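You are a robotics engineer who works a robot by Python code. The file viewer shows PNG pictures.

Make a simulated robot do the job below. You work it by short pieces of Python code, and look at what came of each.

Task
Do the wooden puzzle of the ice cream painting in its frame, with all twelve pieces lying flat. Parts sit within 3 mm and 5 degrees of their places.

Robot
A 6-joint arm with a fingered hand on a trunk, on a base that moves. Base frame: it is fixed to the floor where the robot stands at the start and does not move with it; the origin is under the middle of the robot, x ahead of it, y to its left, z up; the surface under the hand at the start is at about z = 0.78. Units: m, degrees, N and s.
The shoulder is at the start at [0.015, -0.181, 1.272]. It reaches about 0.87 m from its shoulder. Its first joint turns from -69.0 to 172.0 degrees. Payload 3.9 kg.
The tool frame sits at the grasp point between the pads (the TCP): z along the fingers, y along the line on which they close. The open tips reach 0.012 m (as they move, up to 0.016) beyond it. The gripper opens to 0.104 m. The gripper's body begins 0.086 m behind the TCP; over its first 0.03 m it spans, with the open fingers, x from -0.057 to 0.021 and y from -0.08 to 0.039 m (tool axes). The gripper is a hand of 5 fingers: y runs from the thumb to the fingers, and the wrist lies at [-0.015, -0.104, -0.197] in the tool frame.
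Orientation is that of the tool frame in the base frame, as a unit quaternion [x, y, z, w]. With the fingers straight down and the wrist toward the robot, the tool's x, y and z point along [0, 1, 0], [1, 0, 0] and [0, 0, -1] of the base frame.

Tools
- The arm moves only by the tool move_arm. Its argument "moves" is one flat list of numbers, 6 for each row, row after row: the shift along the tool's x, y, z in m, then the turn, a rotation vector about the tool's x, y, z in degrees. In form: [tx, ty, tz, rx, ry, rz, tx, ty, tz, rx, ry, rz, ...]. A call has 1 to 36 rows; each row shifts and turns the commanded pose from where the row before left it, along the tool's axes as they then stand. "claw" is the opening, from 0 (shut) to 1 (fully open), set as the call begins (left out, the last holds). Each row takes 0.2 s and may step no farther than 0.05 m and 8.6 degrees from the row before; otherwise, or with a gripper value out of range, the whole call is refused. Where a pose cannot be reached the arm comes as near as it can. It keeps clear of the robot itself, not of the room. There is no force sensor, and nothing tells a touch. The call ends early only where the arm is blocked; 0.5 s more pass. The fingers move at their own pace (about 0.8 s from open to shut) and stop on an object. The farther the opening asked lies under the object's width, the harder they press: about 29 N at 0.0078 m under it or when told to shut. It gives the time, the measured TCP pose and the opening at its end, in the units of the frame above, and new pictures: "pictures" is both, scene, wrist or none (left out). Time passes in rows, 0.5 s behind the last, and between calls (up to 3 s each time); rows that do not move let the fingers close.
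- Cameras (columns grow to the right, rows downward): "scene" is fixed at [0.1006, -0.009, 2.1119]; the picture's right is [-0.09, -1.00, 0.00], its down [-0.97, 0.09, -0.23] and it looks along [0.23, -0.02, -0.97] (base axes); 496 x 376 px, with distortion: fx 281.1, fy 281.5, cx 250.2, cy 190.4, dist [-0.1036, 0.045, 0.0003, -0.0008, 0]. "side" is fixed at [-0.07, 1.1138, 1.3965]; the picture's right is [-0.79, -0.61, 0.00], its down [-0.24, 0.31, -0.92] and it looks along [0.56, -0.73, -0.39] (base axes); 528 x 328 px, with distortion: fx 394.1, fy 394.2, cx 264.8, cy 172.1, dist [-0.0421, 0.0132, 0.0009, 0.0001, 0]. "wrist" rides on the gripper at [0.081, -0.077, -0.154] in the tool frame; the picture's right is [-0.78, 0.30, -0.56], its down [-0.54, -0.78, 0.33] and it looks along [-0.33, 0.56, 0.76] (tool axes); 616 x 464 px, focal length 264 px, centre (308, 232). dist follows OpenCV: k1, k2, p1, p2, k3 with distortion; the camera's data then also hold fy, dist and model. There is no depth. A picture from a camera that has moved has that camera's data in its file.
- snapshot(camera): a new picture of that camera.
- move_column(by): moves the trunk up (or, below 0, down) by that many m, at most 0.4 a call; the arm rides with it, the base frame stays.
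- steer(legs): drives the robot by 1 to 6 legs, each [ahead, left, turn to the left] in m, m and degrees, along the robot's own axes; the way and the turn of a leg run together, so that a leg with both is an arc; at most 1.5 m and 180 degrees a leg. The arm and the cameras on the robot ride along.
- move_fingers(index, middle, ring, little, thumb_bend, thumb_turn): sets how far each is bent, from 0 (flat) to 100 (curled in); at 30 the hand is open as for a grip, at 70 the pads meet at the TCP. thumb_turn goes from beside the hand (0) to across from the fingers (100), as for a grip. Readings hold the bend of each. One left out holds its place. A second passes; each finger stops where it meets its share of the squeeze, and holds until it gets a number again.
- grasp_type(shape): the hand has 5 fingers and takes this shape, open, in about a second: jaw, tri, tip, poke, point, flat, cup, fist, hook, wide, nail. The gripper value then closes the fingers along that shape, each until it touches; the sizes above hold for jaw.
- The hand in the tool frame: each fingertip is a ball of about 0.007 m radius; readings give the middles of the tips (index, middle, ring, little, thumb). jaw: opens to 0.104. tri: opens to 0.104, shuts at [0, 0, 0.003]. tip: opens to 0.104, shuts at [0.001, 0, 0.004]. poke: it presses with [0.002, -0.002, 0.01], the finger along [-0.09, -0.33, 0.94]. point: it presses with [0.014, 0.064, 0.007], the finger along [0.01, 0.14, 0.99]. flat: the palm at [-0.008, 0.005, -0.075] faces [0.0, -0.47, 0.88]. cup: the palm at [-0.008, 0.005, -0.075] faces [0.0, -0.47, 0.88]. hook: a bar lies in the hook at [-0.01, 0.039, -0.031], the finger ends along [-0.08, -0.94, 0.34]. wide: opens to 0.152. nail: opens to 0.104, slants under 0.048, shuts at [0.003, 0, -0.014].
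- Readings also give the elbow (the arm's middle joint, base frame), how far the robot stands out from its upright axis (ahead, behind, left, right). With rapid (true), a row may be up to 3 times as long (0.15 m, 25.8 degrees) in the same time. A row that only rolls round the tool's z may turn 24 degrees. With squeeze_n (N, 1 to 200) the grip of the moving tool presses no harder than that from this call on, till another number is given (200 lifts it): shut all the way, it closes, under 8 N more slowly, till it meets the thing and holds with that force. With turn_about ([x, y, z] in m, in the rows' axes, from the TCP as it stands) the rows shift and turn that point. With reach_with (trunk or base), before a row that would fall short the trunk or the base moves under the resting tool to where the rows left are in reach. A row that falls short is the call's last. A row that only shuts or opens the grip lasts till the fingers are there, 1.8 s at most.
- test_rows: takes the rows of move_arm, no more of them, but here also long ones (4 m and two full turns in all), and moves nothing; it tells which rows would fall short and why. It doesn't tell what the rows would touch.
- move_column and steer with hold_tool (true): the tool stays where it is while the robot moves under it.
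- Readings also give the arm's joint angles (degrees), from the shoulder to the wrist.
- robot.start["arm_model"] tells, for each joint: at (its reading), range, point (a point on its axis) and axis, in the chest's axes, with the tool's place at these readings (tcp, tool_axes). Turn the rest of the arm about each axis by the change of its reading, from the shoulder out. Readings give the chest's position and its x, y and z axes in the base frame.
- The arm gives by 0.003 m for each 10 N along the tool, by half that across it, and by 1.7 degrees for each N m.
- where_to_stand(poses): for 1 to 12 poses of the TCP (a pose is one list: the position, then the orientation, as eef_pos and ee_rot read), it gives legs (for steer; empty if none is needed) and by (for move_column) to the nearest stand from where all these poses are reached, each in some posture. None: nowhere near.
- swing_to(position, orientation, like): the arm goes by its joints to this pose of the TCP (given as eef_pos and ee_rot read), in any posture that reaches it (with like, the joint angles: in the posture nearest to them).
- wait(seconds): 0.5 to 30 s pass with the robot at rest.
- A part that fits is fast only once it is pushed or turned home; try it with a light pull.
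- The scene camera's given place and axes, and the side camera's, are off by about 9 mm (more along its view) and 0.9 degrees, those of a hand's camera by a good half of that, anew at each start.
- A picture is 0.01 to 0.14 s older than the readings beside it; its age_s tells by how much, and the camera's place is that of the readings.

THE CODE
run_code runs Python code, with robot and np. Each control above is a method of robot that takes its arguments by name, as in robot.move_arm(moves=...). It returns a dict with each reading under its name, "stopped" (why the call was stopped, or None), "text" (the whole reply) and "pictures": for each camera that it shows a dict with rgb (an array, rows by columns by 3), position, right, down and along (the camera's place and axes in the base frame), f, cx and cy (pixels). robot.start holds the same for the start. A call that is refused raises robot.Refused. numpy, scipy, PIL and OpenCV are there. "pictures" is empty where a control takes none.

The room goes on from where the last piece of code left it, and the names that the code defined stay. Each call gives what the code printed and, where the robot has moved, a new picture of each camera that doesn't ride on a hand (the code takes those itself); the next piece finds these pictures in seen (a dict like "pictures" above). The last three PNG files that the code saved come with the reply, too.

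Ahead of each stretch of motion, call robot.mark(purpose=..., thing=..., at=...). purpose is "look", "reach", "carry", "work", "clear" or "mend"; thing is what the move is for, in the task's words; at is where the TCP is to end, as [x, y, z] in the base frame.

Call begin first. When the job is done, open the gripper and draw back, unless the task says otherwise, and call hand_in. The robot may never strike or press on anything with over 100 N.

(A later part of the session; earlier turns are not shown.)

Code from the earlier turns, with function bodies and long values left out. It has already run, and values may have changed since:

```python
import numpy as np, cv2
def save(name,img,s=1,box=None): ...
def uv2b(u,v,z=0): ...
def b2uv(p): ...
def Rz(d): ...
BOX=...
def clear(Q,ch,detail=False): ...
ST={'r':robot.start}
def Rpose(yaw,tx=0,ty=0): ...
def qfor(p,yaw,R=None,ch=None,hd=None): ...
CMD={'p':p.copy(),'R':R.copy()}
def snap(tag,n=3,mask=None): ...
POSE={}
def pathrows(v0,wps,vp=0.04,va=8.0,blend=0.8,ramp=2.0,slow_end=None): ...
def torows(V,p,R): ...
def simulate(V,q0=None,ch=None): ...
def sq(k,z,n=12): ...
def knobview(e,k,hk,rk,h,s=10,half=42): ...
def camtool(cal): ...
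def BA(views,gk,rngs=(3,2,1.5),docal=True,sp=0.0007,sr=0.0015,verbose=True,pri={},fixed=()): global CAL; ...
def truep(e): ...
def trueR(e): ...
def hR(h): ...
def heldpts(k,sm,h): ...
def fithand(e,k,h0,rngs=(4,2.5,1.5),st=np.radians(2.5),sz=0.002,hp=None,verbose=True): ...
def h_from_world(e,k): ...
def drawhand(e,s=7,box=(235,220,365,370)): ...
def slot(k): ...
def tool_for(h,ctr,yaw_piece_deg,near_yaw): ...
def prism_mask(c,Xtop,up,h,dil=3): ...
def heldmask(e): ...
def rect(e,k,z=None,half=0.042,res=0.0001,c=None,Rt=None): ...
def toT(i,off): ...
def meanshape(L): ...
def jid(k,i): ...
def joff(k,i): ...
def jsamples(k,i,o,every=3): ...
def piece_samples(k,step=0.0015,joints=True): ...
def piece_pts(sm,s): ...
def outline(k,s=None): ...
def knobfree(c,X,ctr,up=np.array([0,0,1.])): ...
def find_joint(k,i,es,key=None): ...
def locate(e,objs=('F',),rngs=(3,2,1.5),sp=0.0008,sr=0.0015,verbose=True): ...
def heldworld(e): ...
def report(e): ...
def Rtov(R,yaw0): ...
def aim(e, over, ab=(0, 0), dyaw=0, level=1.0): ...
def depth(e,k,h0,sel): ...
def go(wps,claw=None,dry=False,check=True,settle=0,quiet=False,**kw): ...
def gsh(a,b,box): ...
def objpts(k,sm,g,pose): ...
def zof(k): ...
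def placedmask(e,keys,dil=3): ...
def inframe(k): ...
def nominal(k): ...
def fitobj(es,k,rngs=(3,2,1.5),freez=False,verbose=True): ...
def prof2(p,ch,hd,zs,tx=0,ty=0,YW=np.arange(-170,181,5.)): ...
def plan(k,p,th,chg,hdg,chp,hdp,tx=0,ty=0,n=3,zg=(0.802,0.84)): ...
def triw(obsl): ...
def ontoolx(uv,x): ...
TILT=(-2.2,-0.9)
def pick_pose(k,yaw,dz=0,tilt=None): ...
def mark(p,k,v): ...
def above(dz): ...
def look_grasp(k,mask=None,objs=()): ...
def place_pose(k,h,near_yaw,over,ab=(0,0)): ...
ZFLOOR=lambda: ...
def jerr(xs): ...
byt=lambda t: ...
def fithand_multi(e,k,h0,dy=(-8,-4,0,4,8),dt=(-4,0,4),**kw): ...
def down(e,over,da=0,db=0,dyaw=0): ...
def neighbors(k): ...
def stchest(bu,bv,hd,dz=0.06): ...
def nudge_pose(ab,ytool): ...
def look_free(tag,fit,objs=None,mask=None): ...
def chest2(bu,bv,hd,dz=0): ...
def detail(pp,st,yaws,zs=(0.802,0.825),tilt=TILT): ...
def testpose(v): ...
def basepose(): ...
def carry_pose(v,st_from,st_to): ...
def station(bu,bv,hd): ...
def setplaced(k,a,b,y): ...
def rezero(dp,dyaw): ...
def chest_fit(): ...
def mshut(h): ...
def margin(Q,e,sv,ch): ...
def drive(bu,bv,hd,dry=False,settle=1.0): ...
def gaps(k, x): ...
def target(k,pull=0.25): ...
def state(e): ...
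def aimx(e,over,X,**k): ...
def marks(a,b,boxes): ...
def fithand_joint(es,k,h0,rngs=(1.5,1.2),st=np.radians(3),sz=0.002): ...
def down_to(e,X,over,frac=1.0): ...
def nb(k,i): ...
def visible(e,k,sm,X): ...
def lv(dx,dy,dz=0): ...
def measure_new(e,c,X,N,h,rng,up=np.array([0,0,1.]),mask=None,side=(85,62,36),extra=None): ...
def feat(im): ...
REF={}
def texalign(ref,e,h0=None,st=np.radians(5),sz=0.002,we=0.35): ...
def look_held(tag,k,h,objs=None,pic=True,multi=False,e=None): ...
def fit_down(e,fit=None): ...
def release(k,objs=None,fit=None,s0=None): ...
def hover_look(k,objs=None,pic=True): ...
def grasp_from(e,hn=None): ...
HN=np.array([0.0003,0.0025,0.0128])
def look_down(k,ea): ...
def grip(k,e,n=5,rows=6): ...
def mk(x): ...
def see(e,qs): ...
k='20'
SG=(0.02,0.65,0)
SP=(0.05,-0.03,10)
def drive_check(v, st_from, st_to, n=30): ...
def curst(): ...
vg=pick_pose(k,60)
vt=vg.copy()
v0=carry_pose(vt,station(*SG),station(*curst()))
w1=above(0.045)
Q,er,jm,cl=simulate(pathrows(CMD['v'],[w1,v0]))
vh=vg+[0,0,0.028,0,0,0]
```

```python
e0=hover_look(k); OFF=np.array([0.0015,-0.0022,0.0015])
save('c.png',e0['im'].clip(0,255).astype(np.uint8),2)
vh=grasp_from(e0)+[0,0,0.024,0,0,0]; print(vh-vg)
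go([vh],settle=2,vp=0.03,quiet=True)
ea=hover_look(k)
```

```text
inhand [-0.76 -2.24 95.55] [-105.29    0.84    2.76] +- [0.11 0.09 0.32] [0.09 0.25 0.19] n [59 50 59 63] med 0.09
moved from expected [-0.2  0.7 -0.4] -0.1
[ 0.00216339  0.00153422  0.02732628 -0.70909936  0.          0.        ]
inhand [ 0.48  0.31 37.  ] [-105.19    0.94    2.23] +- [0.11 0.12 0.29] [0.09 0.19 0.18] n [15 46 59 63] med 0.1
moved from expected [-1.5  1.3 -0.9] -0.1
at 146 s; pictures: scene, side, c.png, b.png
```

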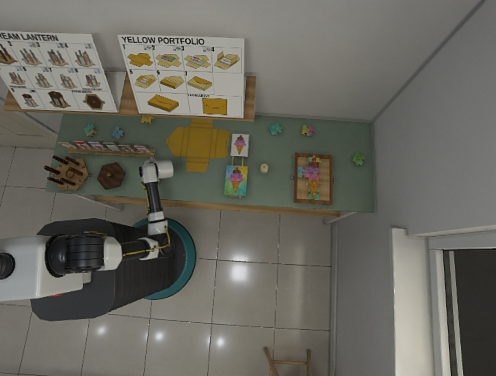

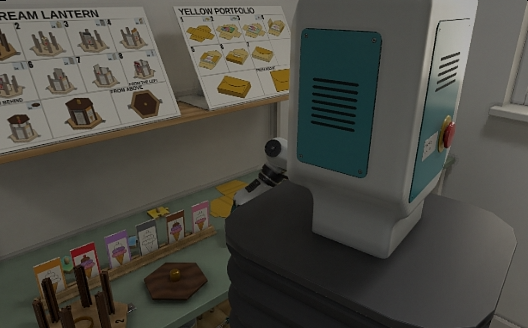

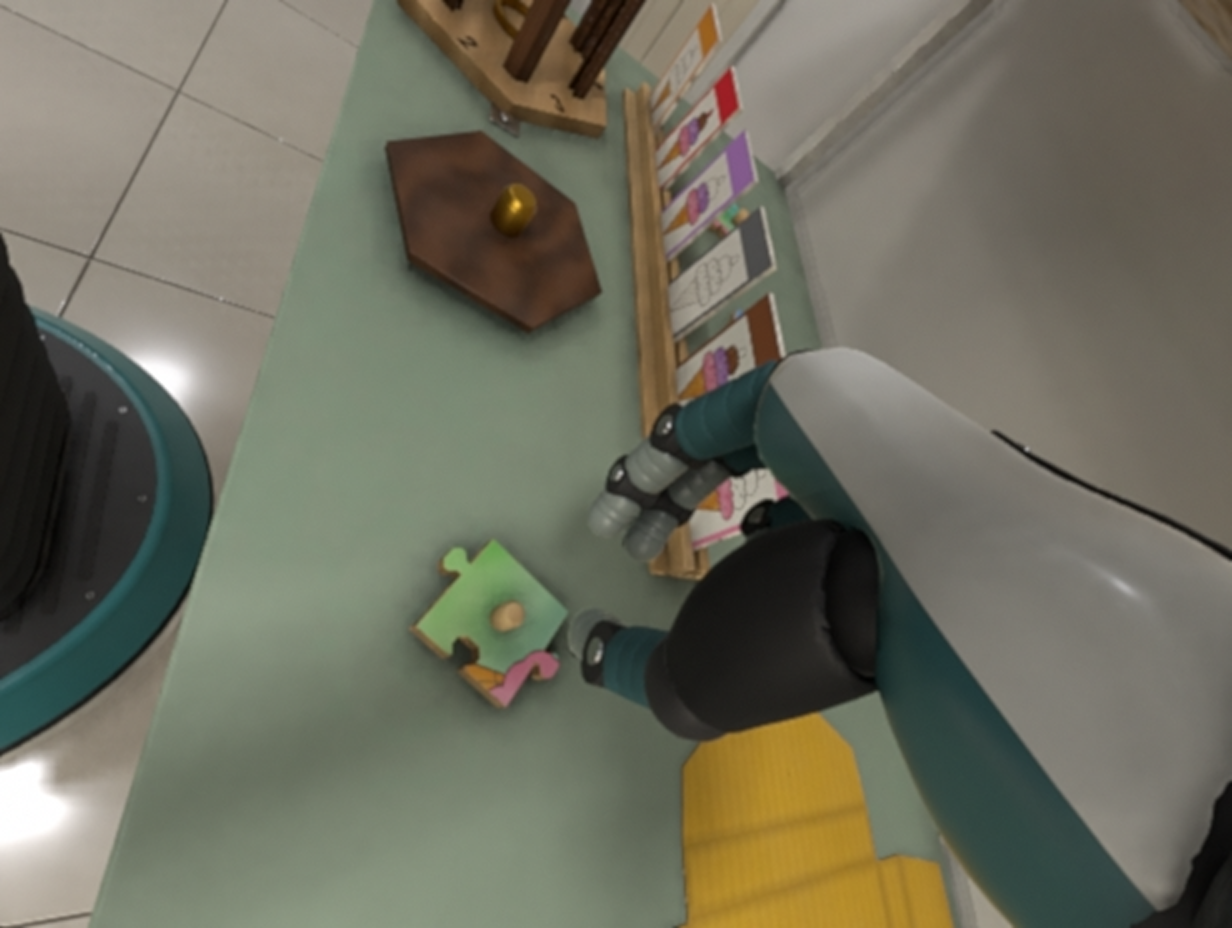

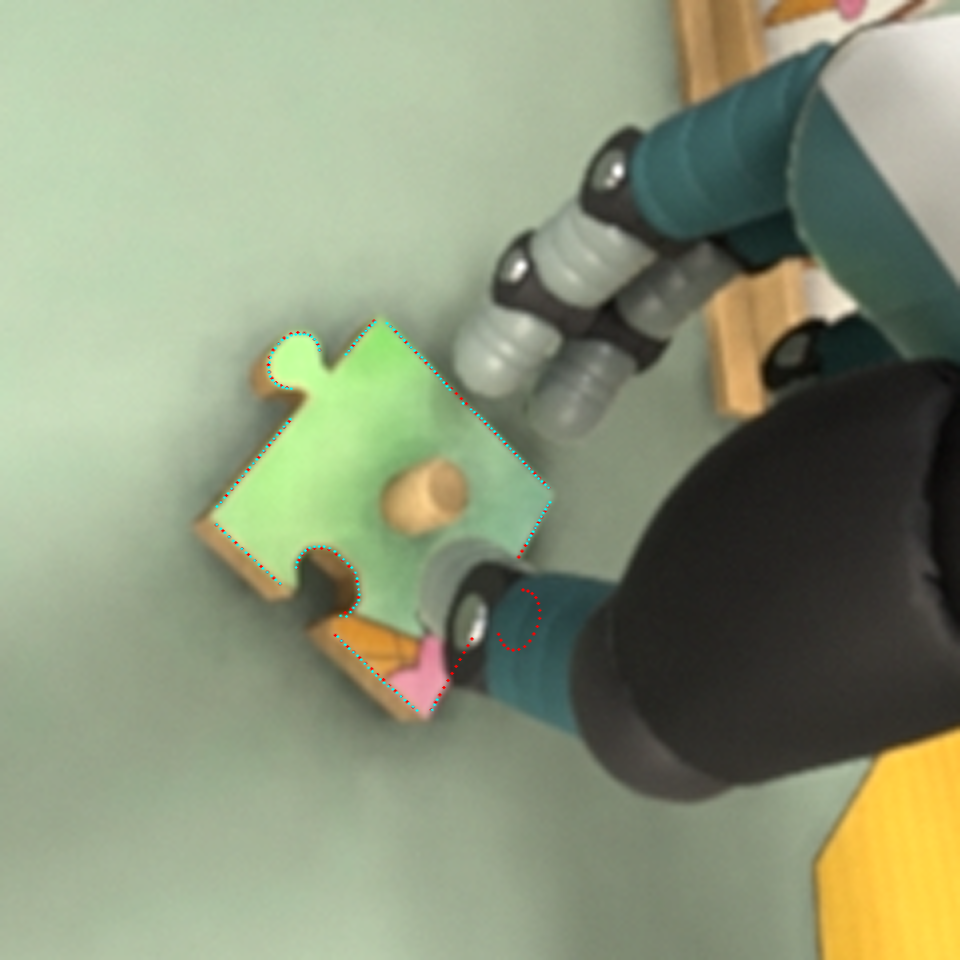

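```python
v=grasp_from(ea)
go([v],settle=2,vp=0.015,quiet=True)
eg=look_down(k,ea)
if np.abs(eg['h'][:3]-HN).max()<0.0016: c=grip(k,eg,5)
```

```text
inhand [ 0.21  2.27 14.46] [-105.36    0.86    1.95] +- [0.14 0.18 0.32] [0.14 0.24 0.26] n [19 10 59 36] med 0.12
  knob off aim [-0.1 -0.2  1.7]
at 147 s; pictures: scene, side
```

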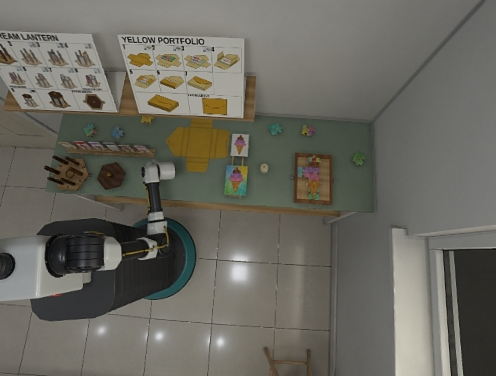

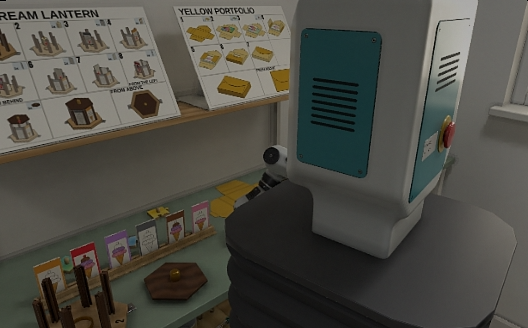

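```python
def grip(k,e,n=5,rows=6,fix=True):
    d=e['h'][:3]-HN; d[np.abs(d)<0.0007]=0; d*=0.8 if fix else 0
    v=CMD['v']+np.r_[CMD['R']@d,0,0,0]; V=np.array([v]*rows)
    r=robot.move_arm(moves=torows(V,CMD['p'],CMD['R']).ravel().round(7).tolist(),claw=0.0,squeeze_n=n); ST['r']=r; CMD.update(p=v[:3].copy(),v=v.copy())
    print('width',r['gripper_width'],np.array(r['fingertips'])[[0,1,4]].tolist())
    h0=e['h'].copy(); h0[:3]=HN+[0,0.001,0]; c=snap('c'+k,mask=mshut(h0))
    fithand_multi(c,k,h0,dy=(-6,0,6),dt=(0,)); REF[k]=c
    save('b.png',drawhand(c,6,(225,215,375,375))); return c
c=grip(k,eg,5)
```

```text
width 0.0053 [[0.0096, 0.0079, 0.0041], [-0.0095, 0.0074, 0.0034], [0.0006, -0.0111, 0.0024]]
inhand [-0.41  1.23 12.69] [-107.51    0.63    2.64] +- [0.1  0.11 0.2 ] [0.13 0.25 0.21] n [14  7 59 62] med 0.15
at 149 s; pictures: scene, side, b.png
```

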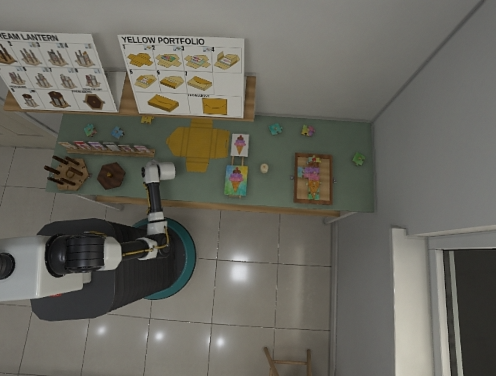

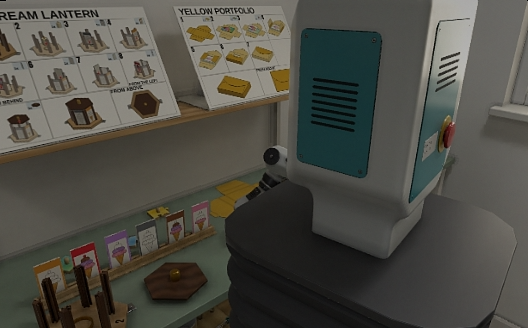

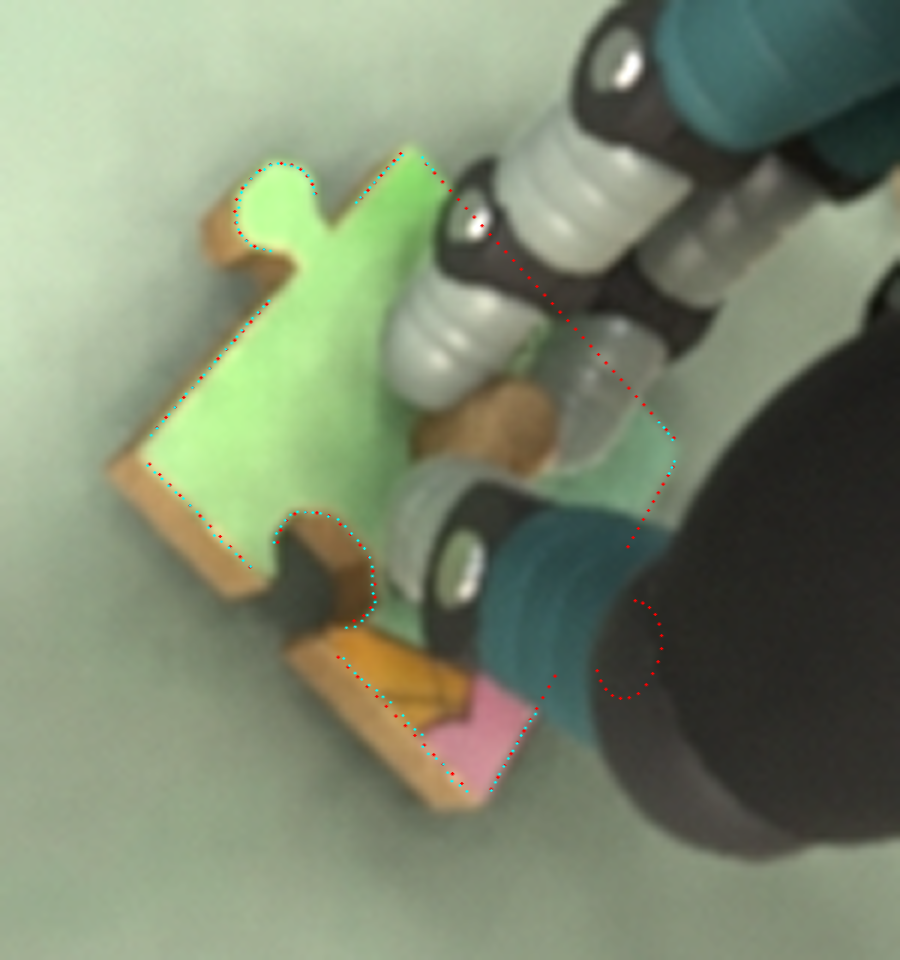

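```python
vp=place_pose(k,c['h'],98,0.029); vq=place_pose(k,c['h'],98,0.0); vt=vp.copy(); vt[2]=0.88
v0=carry_pose(vt,station(*SP),station(*curst())); print(b2uv(v0[:3]),v0); drive_check(v0,curst(),SP)
w1=above(0.045)
Q,er,jm,cl=simulate(pathrows(CMD['v'],[w1,v0])); print(cl,jm)
```

```text
[0.3772004  0.39479123 0.88      ] [ 0.43775694  0.32635735  0.88       87.73199313 -2.64140202 -0.62833569]
q [ -9.  50.   0. 108.  88. -81. -76.] er 0.0000 {'sill': 0.022, 'casing': 0.058, 'candle': 0.057, 'flame': 0.06}
{'rack': (0.055, 0)} 33.45080610395675
at 149 s; pictures: none, as the robot has not moved
```

```python
for dv,du,z,yaw in [(0.04,0.0,0.875,98),(0.07,0.0,0.875,98),(0.04,0.02,0.875,100),(0.0,0.0,0.87,104),(0.03,0,0.87,104)]:
    vt=vp.copy(); vt[:3]+=uv2b(du,dv)-uv2b(0,0); vt[2]=z; vt[3]=yaw
    v0=carry_pose(vt,station(*SP),station(*curst())); drive_check(v0,curst(),SP)
detail(b2uv(slot(k)),SP,[98],zs=(0.806,0.836))
```

```text
q [ -5.  40.   0. 110.  79. -88. -73.] er 0.0000 {'sill': 0.054, 'candle': 0.047, 'flame': 0.051}
q [ -3.  33.   0. 111.  73. -92. -71.] er 0.0000 {'candle': 0.044, 'flame': 0.046}
q [ -0.  38.   0. 105.  78. -93. -76.] er 0.0000 {'candle': 0.037, 'flame': 0.036}
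q [ -6.  46.   0. 105.  85. -89. -82.] er 0.0000 {'sill': 0.04, 'candle': 0.052, 'easel': 0.056, 'flame': 0.058}
q [ -3.  40.   0. 107.  80. -92. -79.] er 0.0000 {'sill': 0.059, 'candle': 0.047, 'easel': 0.056, 'flame': 0.054}
   98 [ -7.  42.   0. 102.  80. -84. -82.] sv 0.074  | z0.806  | z0.836 sill 0.047
at 149 s; pictures: none, as the robot has not moved
```

```python
vt=vp.copy(); vt[:3]+=uv2b(0,0.04)-uv2b(0,0); vt[2]=0.875
v0=carry_pose(vt,station(*SP),station(*curst()))
mark('carry',k,vq)
go([w1,v0],quiet=True)
drive(*SP)
e=look_held('h20a',k,c['h']); OFF=truep(e)-CMD['p']
```

```text
leg [-0.144 -0.678] 10.4 {'sill': 0.058, 'candle': 0.049, 'flame': 0.051}
t 156.8 stop None p [0.4175, -0.2546, 0.8776] uv [ 0.4541 -0.1814  0.8776] yaw 99.3 z [ 0.001  0.04  -0.999] w 0.0037 q [-4.5, 40.3, 0.0, 109.9, 78.6, -89.0, -72.6] trunk [-0.432, 0.026] base [0.0426, -0.036, 10.5]
  base uv [ 0.048  -0.0284  0.    ]
inhand [-0.98  1.23 14.35] [-108.65    2.33    2.6 ] +- [0.11 0.1  0.22] [0.13 0.23 0.2 ] n [12  4 59 62] med 0.13
tex    [-0.9   1.19 14.22] [-108.51    2.38    2.67] +- [0.14 0.08 0.24] [0.17 0.3  0.29] 2569 cost 78.4
locate n 284 med 0.10 pert [ 0.61 -0.11 -0.43] [-0.02  0.11  0.11] +- [0.09 0.13 0.16] true-cmd [ 2.36 -1.77  1.13]
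STATE [ 3.97 47.68  0.21] over 66.96 tilt [1.91 0.89]
  w 0.0037 [[9.4, 8.2, 3.5], [-9.9, 8.2, 4.7], [0.1, -10.6, 2.8]]
at 157 s; pictures: scene, side, b.png
```

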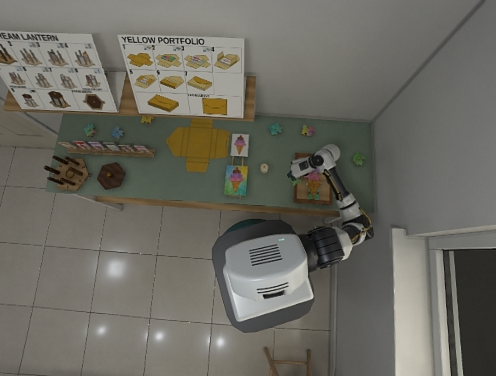

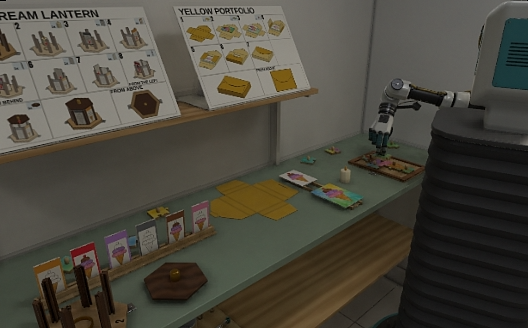

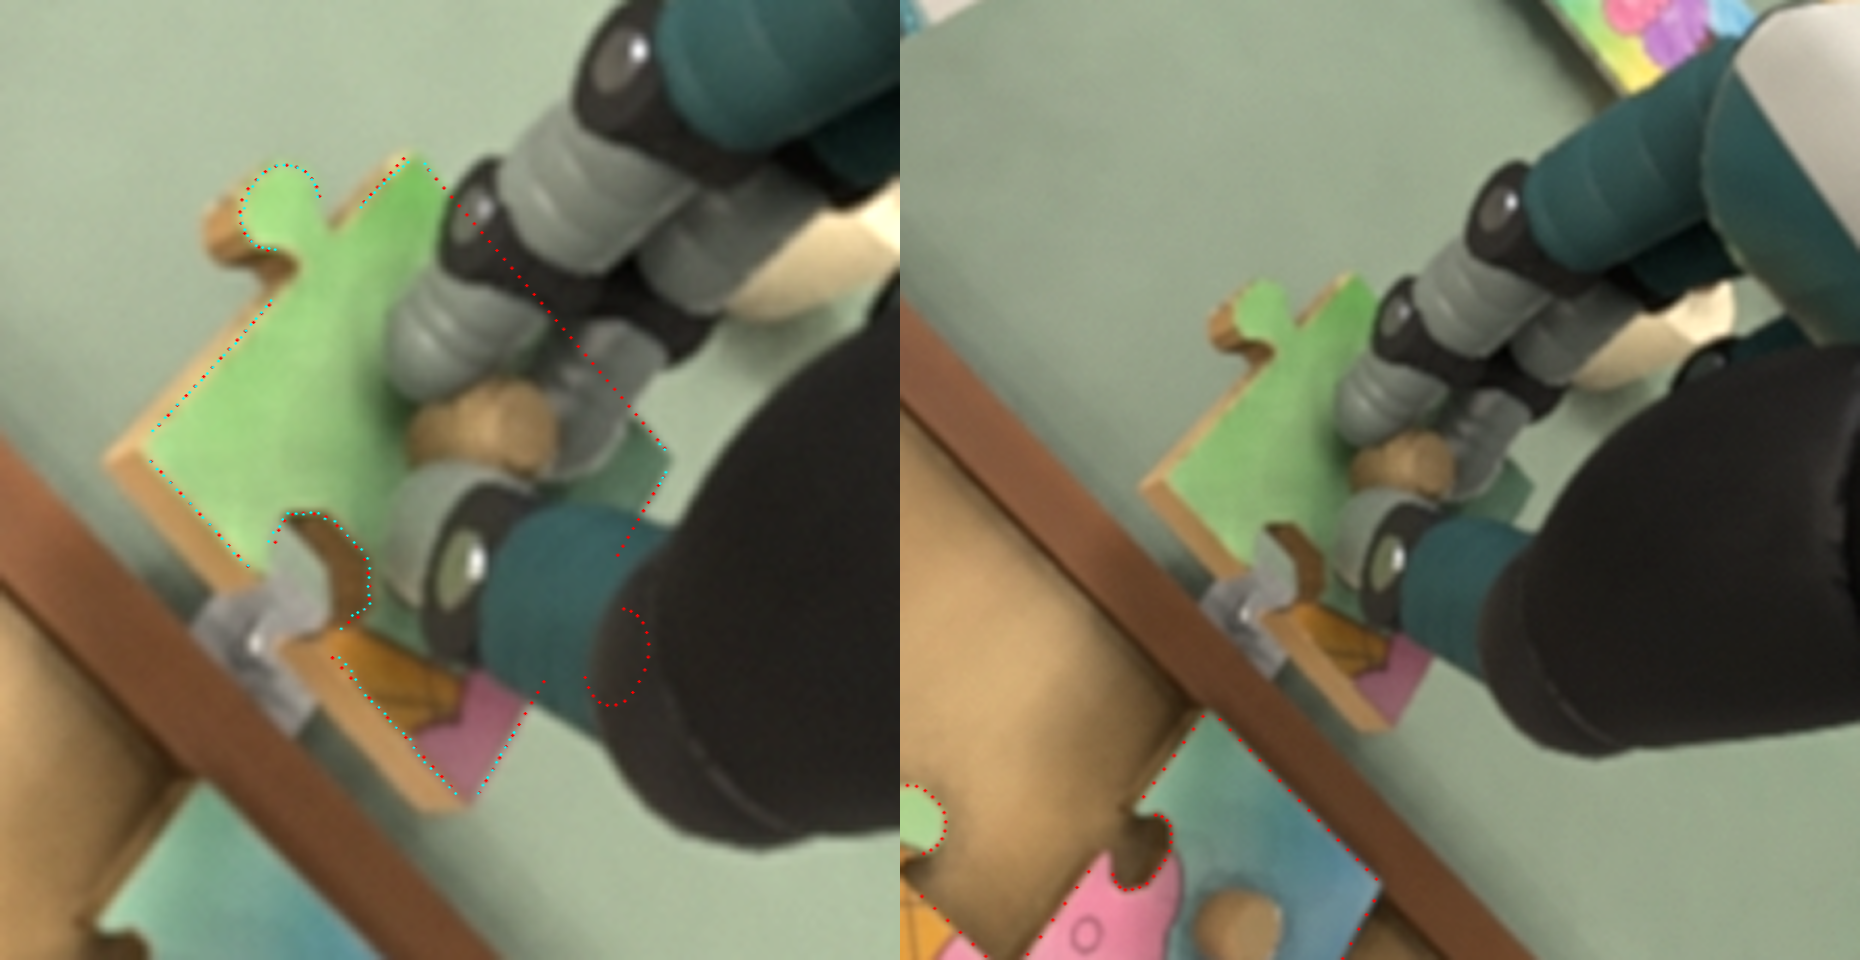

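```python
o=see(e,['10p','21p','11p','31p'])
X=target(k)
v1=aimx(e,0.030,X,level=0.9); v1b=aimx(e,0.018,X,level=0.9); v2=aimx(e,0.0108,X,level=0.9)
Q,er,jm,cl=simulate(pathrows(CMD['v'],[v1,v2])); print(cl,jm)
go([v1,v1b,v2],settle=3,vp=0.016,va=4,quiet=True)
e=look_held('h20b',k,e['h'])
```

```text
10p [-0.09  0.22  0.36] dz -0.00 +- [0.03 0.03 0.07 0.  ] n 176 med 0.08
21p [-0.09 -0.2  -0.03] dz -0.00 +- [0.09 0.03 0.1  0.  ] n 69 med 0.18
11p [-0.15 -0.4   0.2 ] dz 0.00 +- [10.   10.   17.19  0.  ] n 0 med nan
31p [ 0.33 -0.15  0.45] dz -0.00 +- [0.03 0.02 0.07 0.  ] n 158 med 0.23
target [ 0.02 -0.09  0.14] min gap 0.62
{'sill': (0.045, 2)} 28.192229030260165
t 159.0 stop None p [0.4055, -0.3039, 0.8182] uv [ 0.4505 -0.232   0.8182] yaw 99.2 z [ 0.032  0.049 -0.998] w 0.0037 q [-8.7, 42.6, 0.0, 99.8, 81.0, -82.1, -86.1] trunk [-0.432, 0.026] base [0.0426, -0.0359, 10.5]
  meas-cmd mm [ 2.6 -3.8 -0.6] deg [-0.44  0.18  0.49]
inhand [-0.3   0.68 12.85] [-108.47    2.38    1.96] +- [0.11 0.1  0.21] [0.12 0.23 0.26] n [13  5 59 62] med 0.17
tex    [-0.53  1.06 13.3 ] [-108.22    1.89    1.34] +- [0.13 0.07 0.24] [0.17 0.32 0.35] 2584 cost 83.0
locate n 155 med 0.06 pert [0.56 0.18 0.03] [ 0.06  0.07 -0.02] +- [0.05 0.12 0.09] true-cmd [ 2.57 -3.05  0.42]
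STATE [ 0.1  -1.45  0.44] over 10.99 tilt [ 0.11 -1.2 ]
  w 0.0037 [[9.4, 8.2, 3.5], [-9.9, 8.2, 4.7], [0.1, -10.6, 2.8]]
at 159 s; pictures: scene, side, b.png
```

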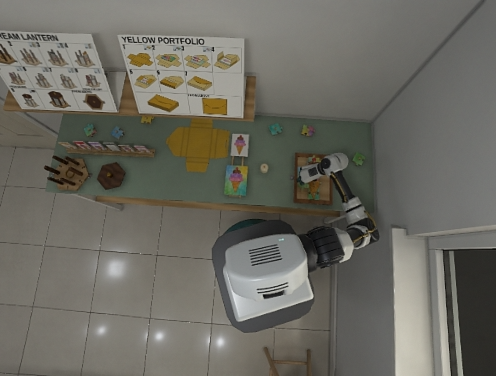

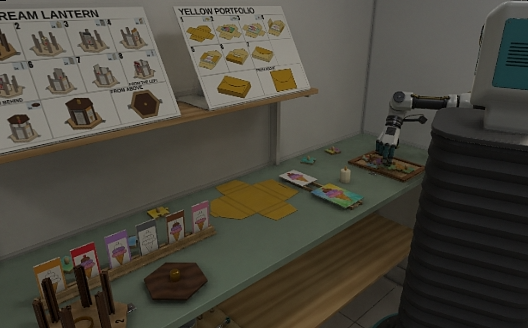

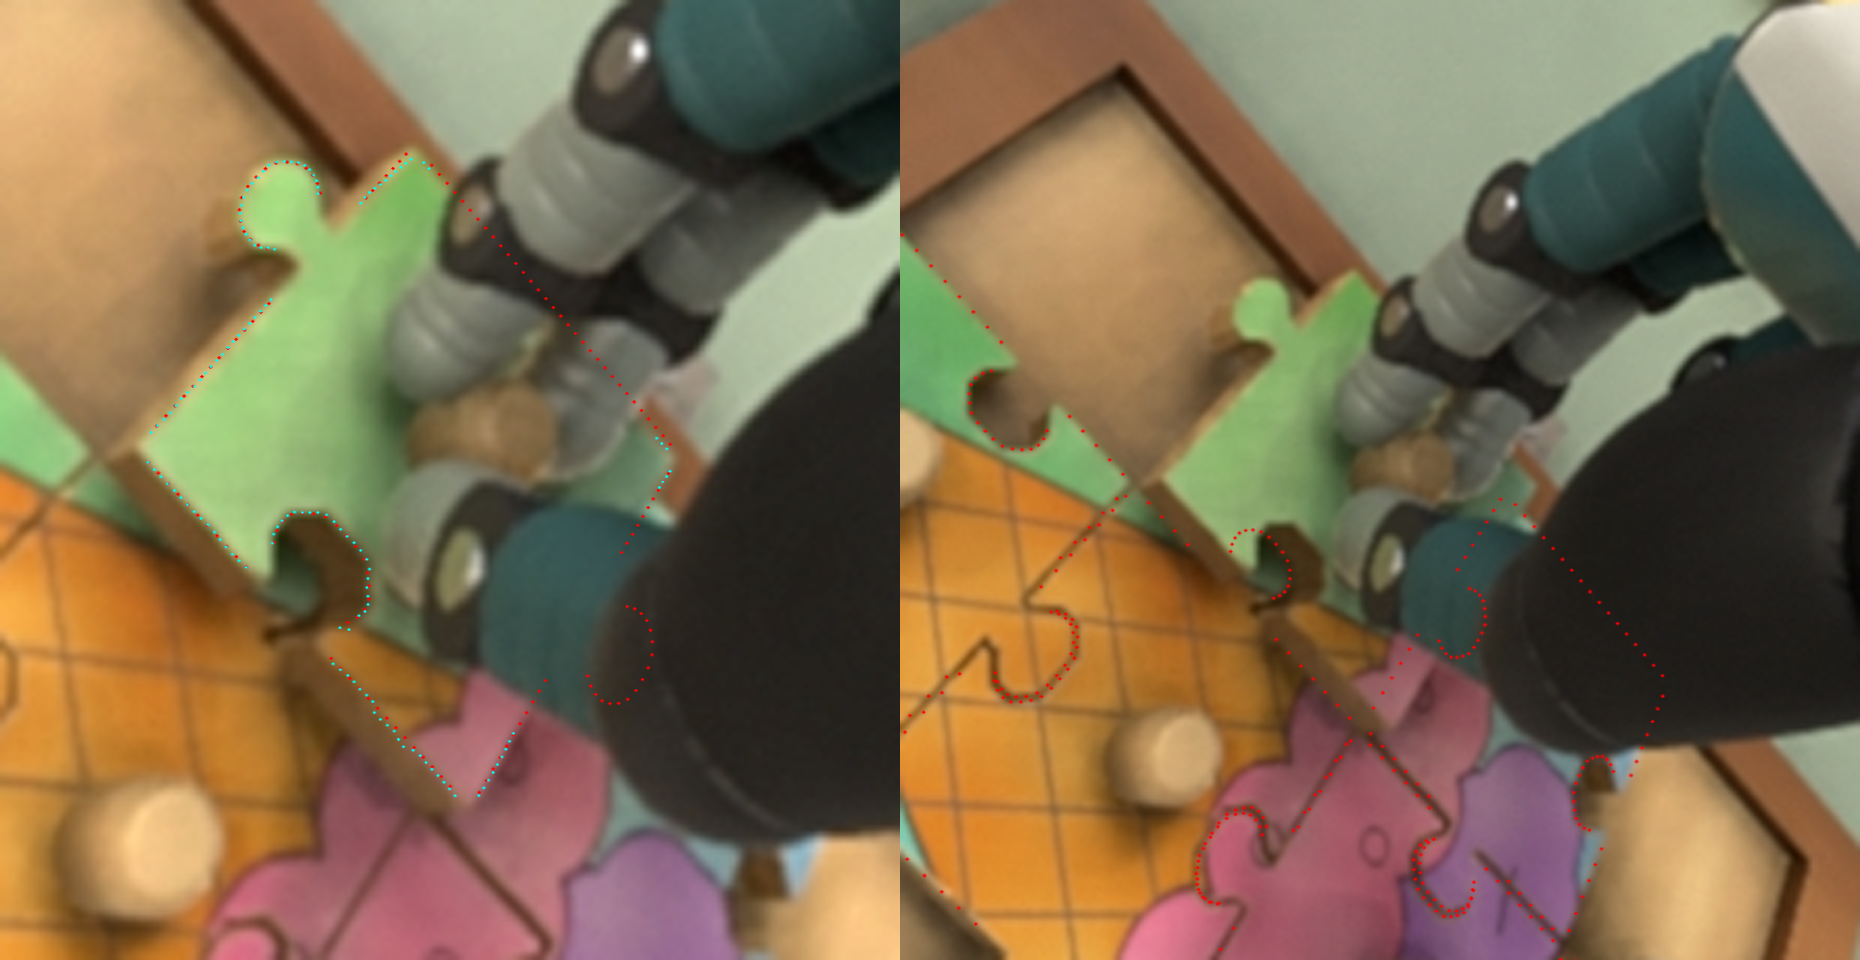

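```python
v1=aimx(e,0.0103,X,level=0.6); v2=v1-[0,0,0.0044,0,0,0]
go([v1,v1,v2],settle=3,vp=0.003,va=2.5,blend=0.3,ramp=1.0,quiet=True)
e=look_held('h20c',k,e['h'])
```

```text
t 160.9 stop None p [0.4046, -0.3008, 0.8172] uv [ 0.4491 -0.2291  0.8172] yaw 98.8 z [ 0.031  0.04  -0.999] w 0.0053 q [-8.7, 41.6, 0.0, 99.8, 79.6, -82.1, -85.7] trunk [-0.432, 0.026] base [0.0426, -0.0359, 10.5]
  meas-cmd mm [ 1.6 -2.4  3.5] deg [-0.17  0.22  0.32]
inhand [-0.57  0.74 12.66] [-108.05    1.26    2.23] +- [0.1 0.1 0.2] [0.12 0.21 0.2 ] n [14  5 59 62] med 0.14
tex    [-0.81  1.14 13.19] [-107.89    0.78    1.74] +- [0.12 0.07 0.21] [0.17 0.32 0.32] 2523 cost 80.5
locate n 157 med 0.06 pert [0.16 0.84 0.5 ] [0.05 0.09 0.01] +- [0.05 0.11 0.1 ] true-cmd [ 2.16 -2.61  1.58]
STATE [-0.07  0.61  0.23] over 7.19 tilt [-1.11 -0.75]
  w 0.0053 [[9.4, 8.2, 3.5], [-9.1, 8.6, 3.6], [0.1, -10.6, 2.8]]
at 161 s; pictures: scene, side, b.png
```

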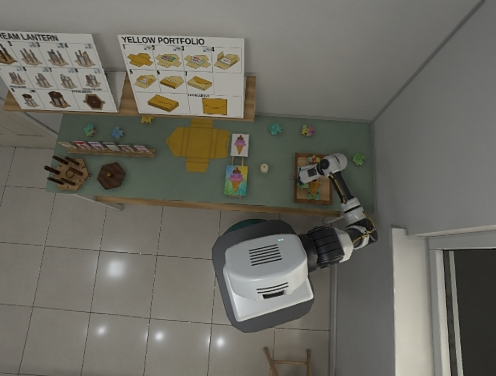

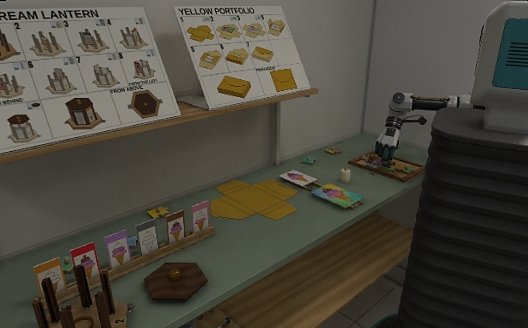

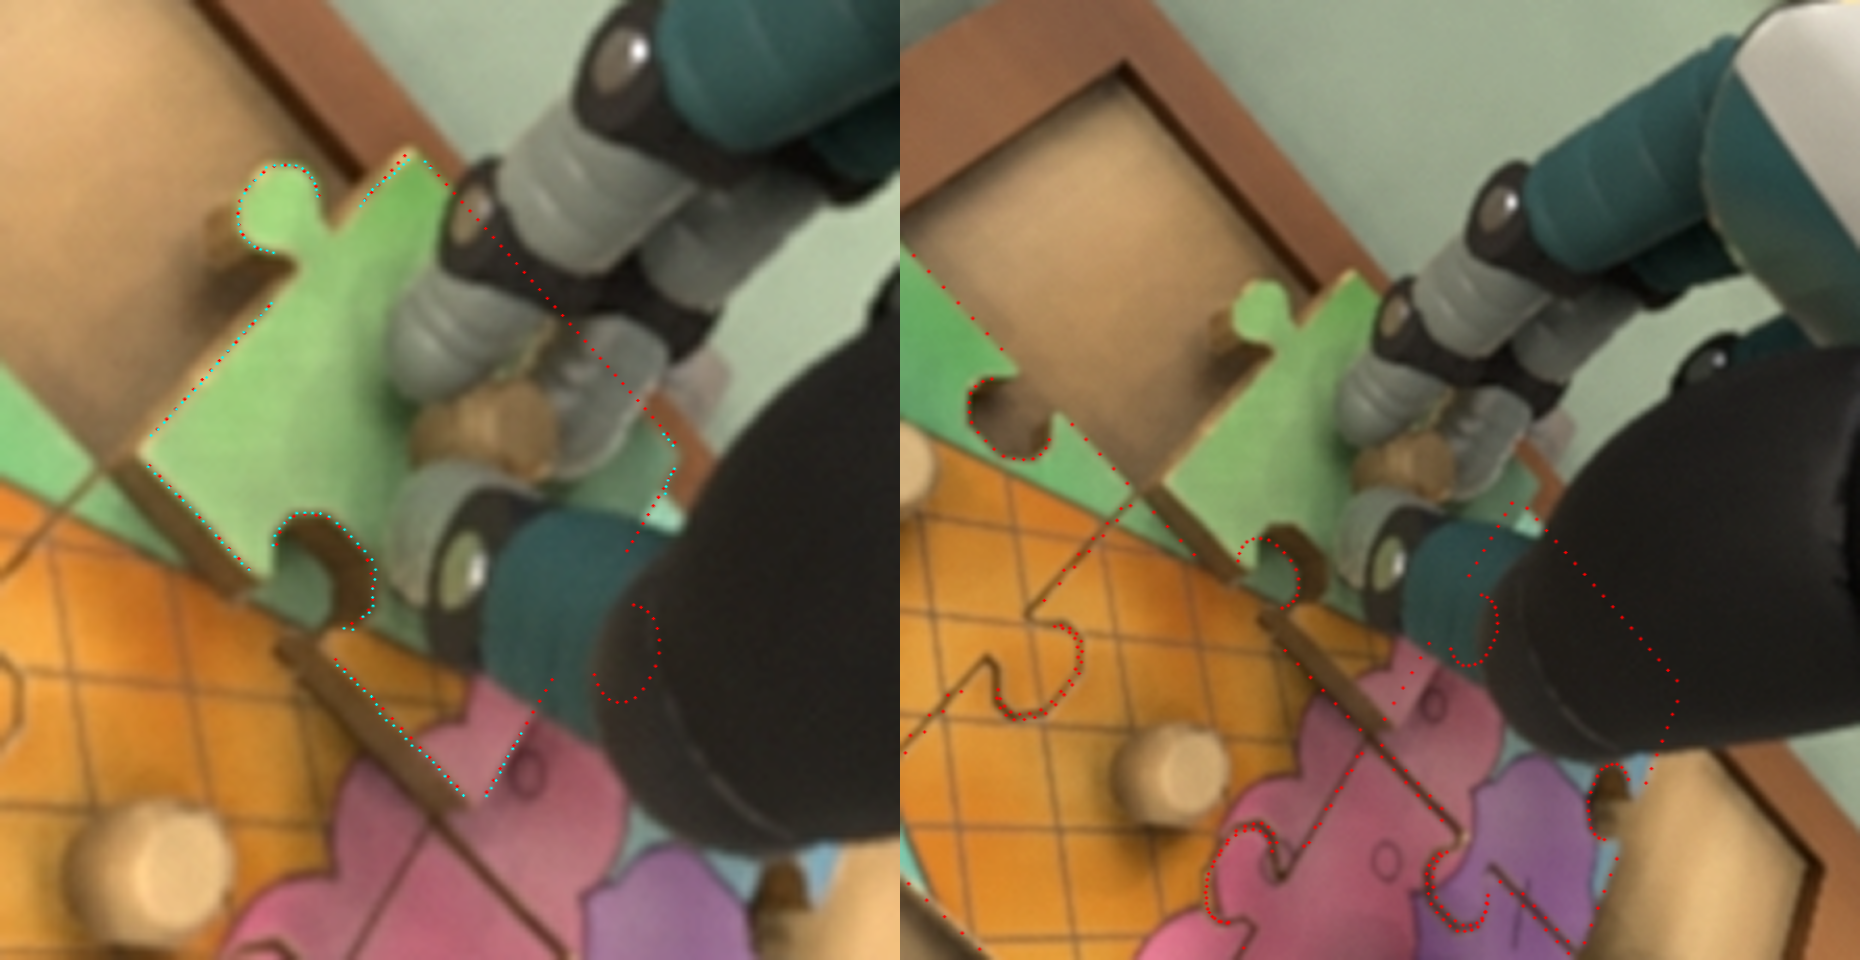

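```python
v=down_to(e,X,0.0055); vm=v.copy(); vm[2]=CMD['v'][2]
go([vm,v],settle=3,vp=0.002,blend=0.2,ramp=0.5,quiet=True)
e=look_held('h20d',k,e['h'])
```

```text
inhand [-0.61  0.72 12.57] [-107.93    0.83    2.19] +- [0.09 0.09 0.19] [0.12 0.23 0.2 ] n [14  5 59 63] med 0.12
tex    [-0.81  1.07 13.05] [-107.87    0.38    1.91] +- [0.12 0.07 0.2 ] [0.18 0.35 0.32] 2513 cost 77.6
locate n 158 med 0.06 pert [0.7  1.06 0.06] [ 0.01  0.02 -0.04] +- [0.05 0.11 0.09] true-cmd [ 2.53 -2.03  0.99]
STATE [0.37 0.48 0.22] over 5.05 tilt [-1.55 -0.77]
  w 0.0054 [[9.4, 8.2, 3.5], [-9.1, 8.6, 3.6], [0.0, -10.7, 2.0]]
at 162 s; pictures: scene, side, b.png
```

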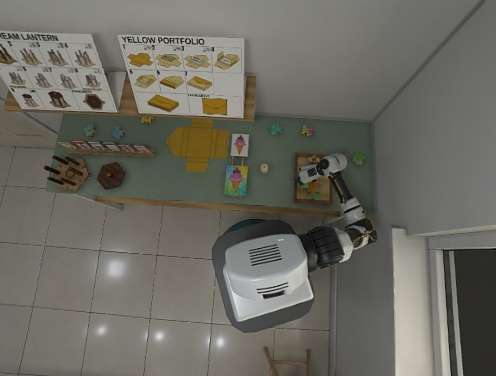

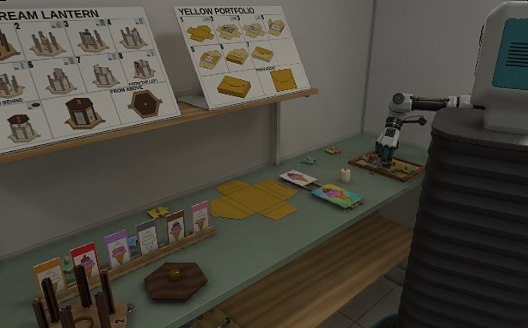

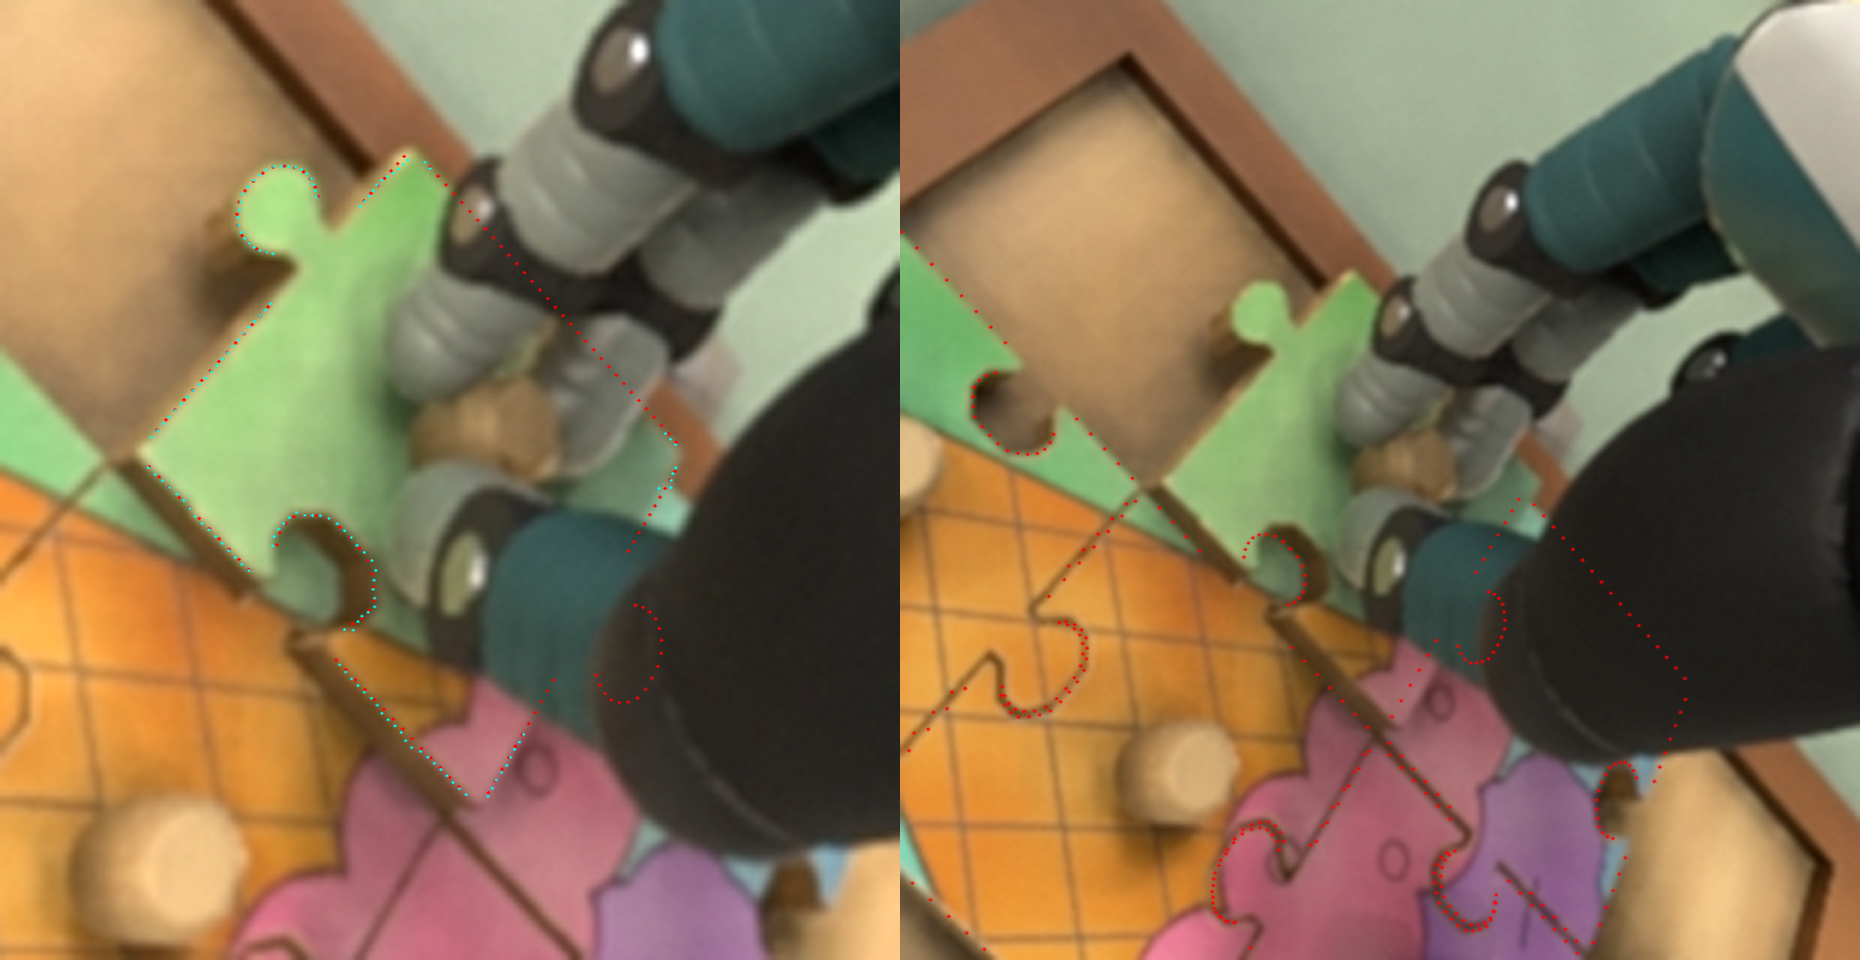

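```python
X2=np.array([0.05,-0.15,0.1])
v1=aimx(e,0.0052,X2,level=0.7); v2=v1-[0,0,0.0054,0,0,0]
go([v1,v2],settle=3,vp=0.0025,va=1.0,blend=0.2,ramp=1.0,quiet=True)
e=look_held('h20e',k,e['h']); o=fit_down(e,['21p','10p'])
```

```text
t 163.6 stop None p [0.4058, -0.3033, 0.8089] uv [ 0.4507 -0.2314  0.8089] yaw 98.7 z [ 0.018  0.029 -0.999] w 0.0052 q [-7.4, 40.0, 0.0, 97.9, 77.8, -83.7, -86.2] trunk [-0.432, 0.026] base [0.0426, -0.0359, 10.5]
  meas-cmd mm [ 2.7 -3.8  2.1] deg [-0.45 -0.17  0.56]
inhand [-0.48  0.26 11.44] [-108.38    0.05    3.93] +- [0.18 0.25 0.51] [0.14 0.25 0.39] n [ 4  6 59 40] med 0.11
tex    [-0.99  1.17 13.33] [-107.97    0.4     2.66] +- [0.12 0.07 0.2 ] [0.22 0.41 0.31] 2452 cost 62.9
locate n 158 med 0.06 pert [0.46 0.54 0.25] [ 0.04 -0.01 -0.03] +- [0.05 0.11 0.09] true-cmd [ 3.32 -2.67  1.21]
STATE [ 1.3  -0.63  0.18] over -0.26 tilt [-1.07  0.68]
  w 0.0052 [[9.4, 8.2, 3.5], [-9.1, 8.6, 3.6], [0.0, -10.7, 2.0]]
20p [ 1.07 -1.11  0.25] dz -0.00 +- [0.05 0.11 0.17 0.  ] n 64 med 0.09
21p [ 0.29 -0.91 -0.38] dz -0.00 +- [0.08 0.04 0.12 0.  ] n 57 med 0.25
10p [ 0.19 -0.76  0.32] dz 0.00 +- [0.13 0.12 0.36 0.  ] n 28 med 0.10
at 164 s; pictures: scene, side, b.png
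```

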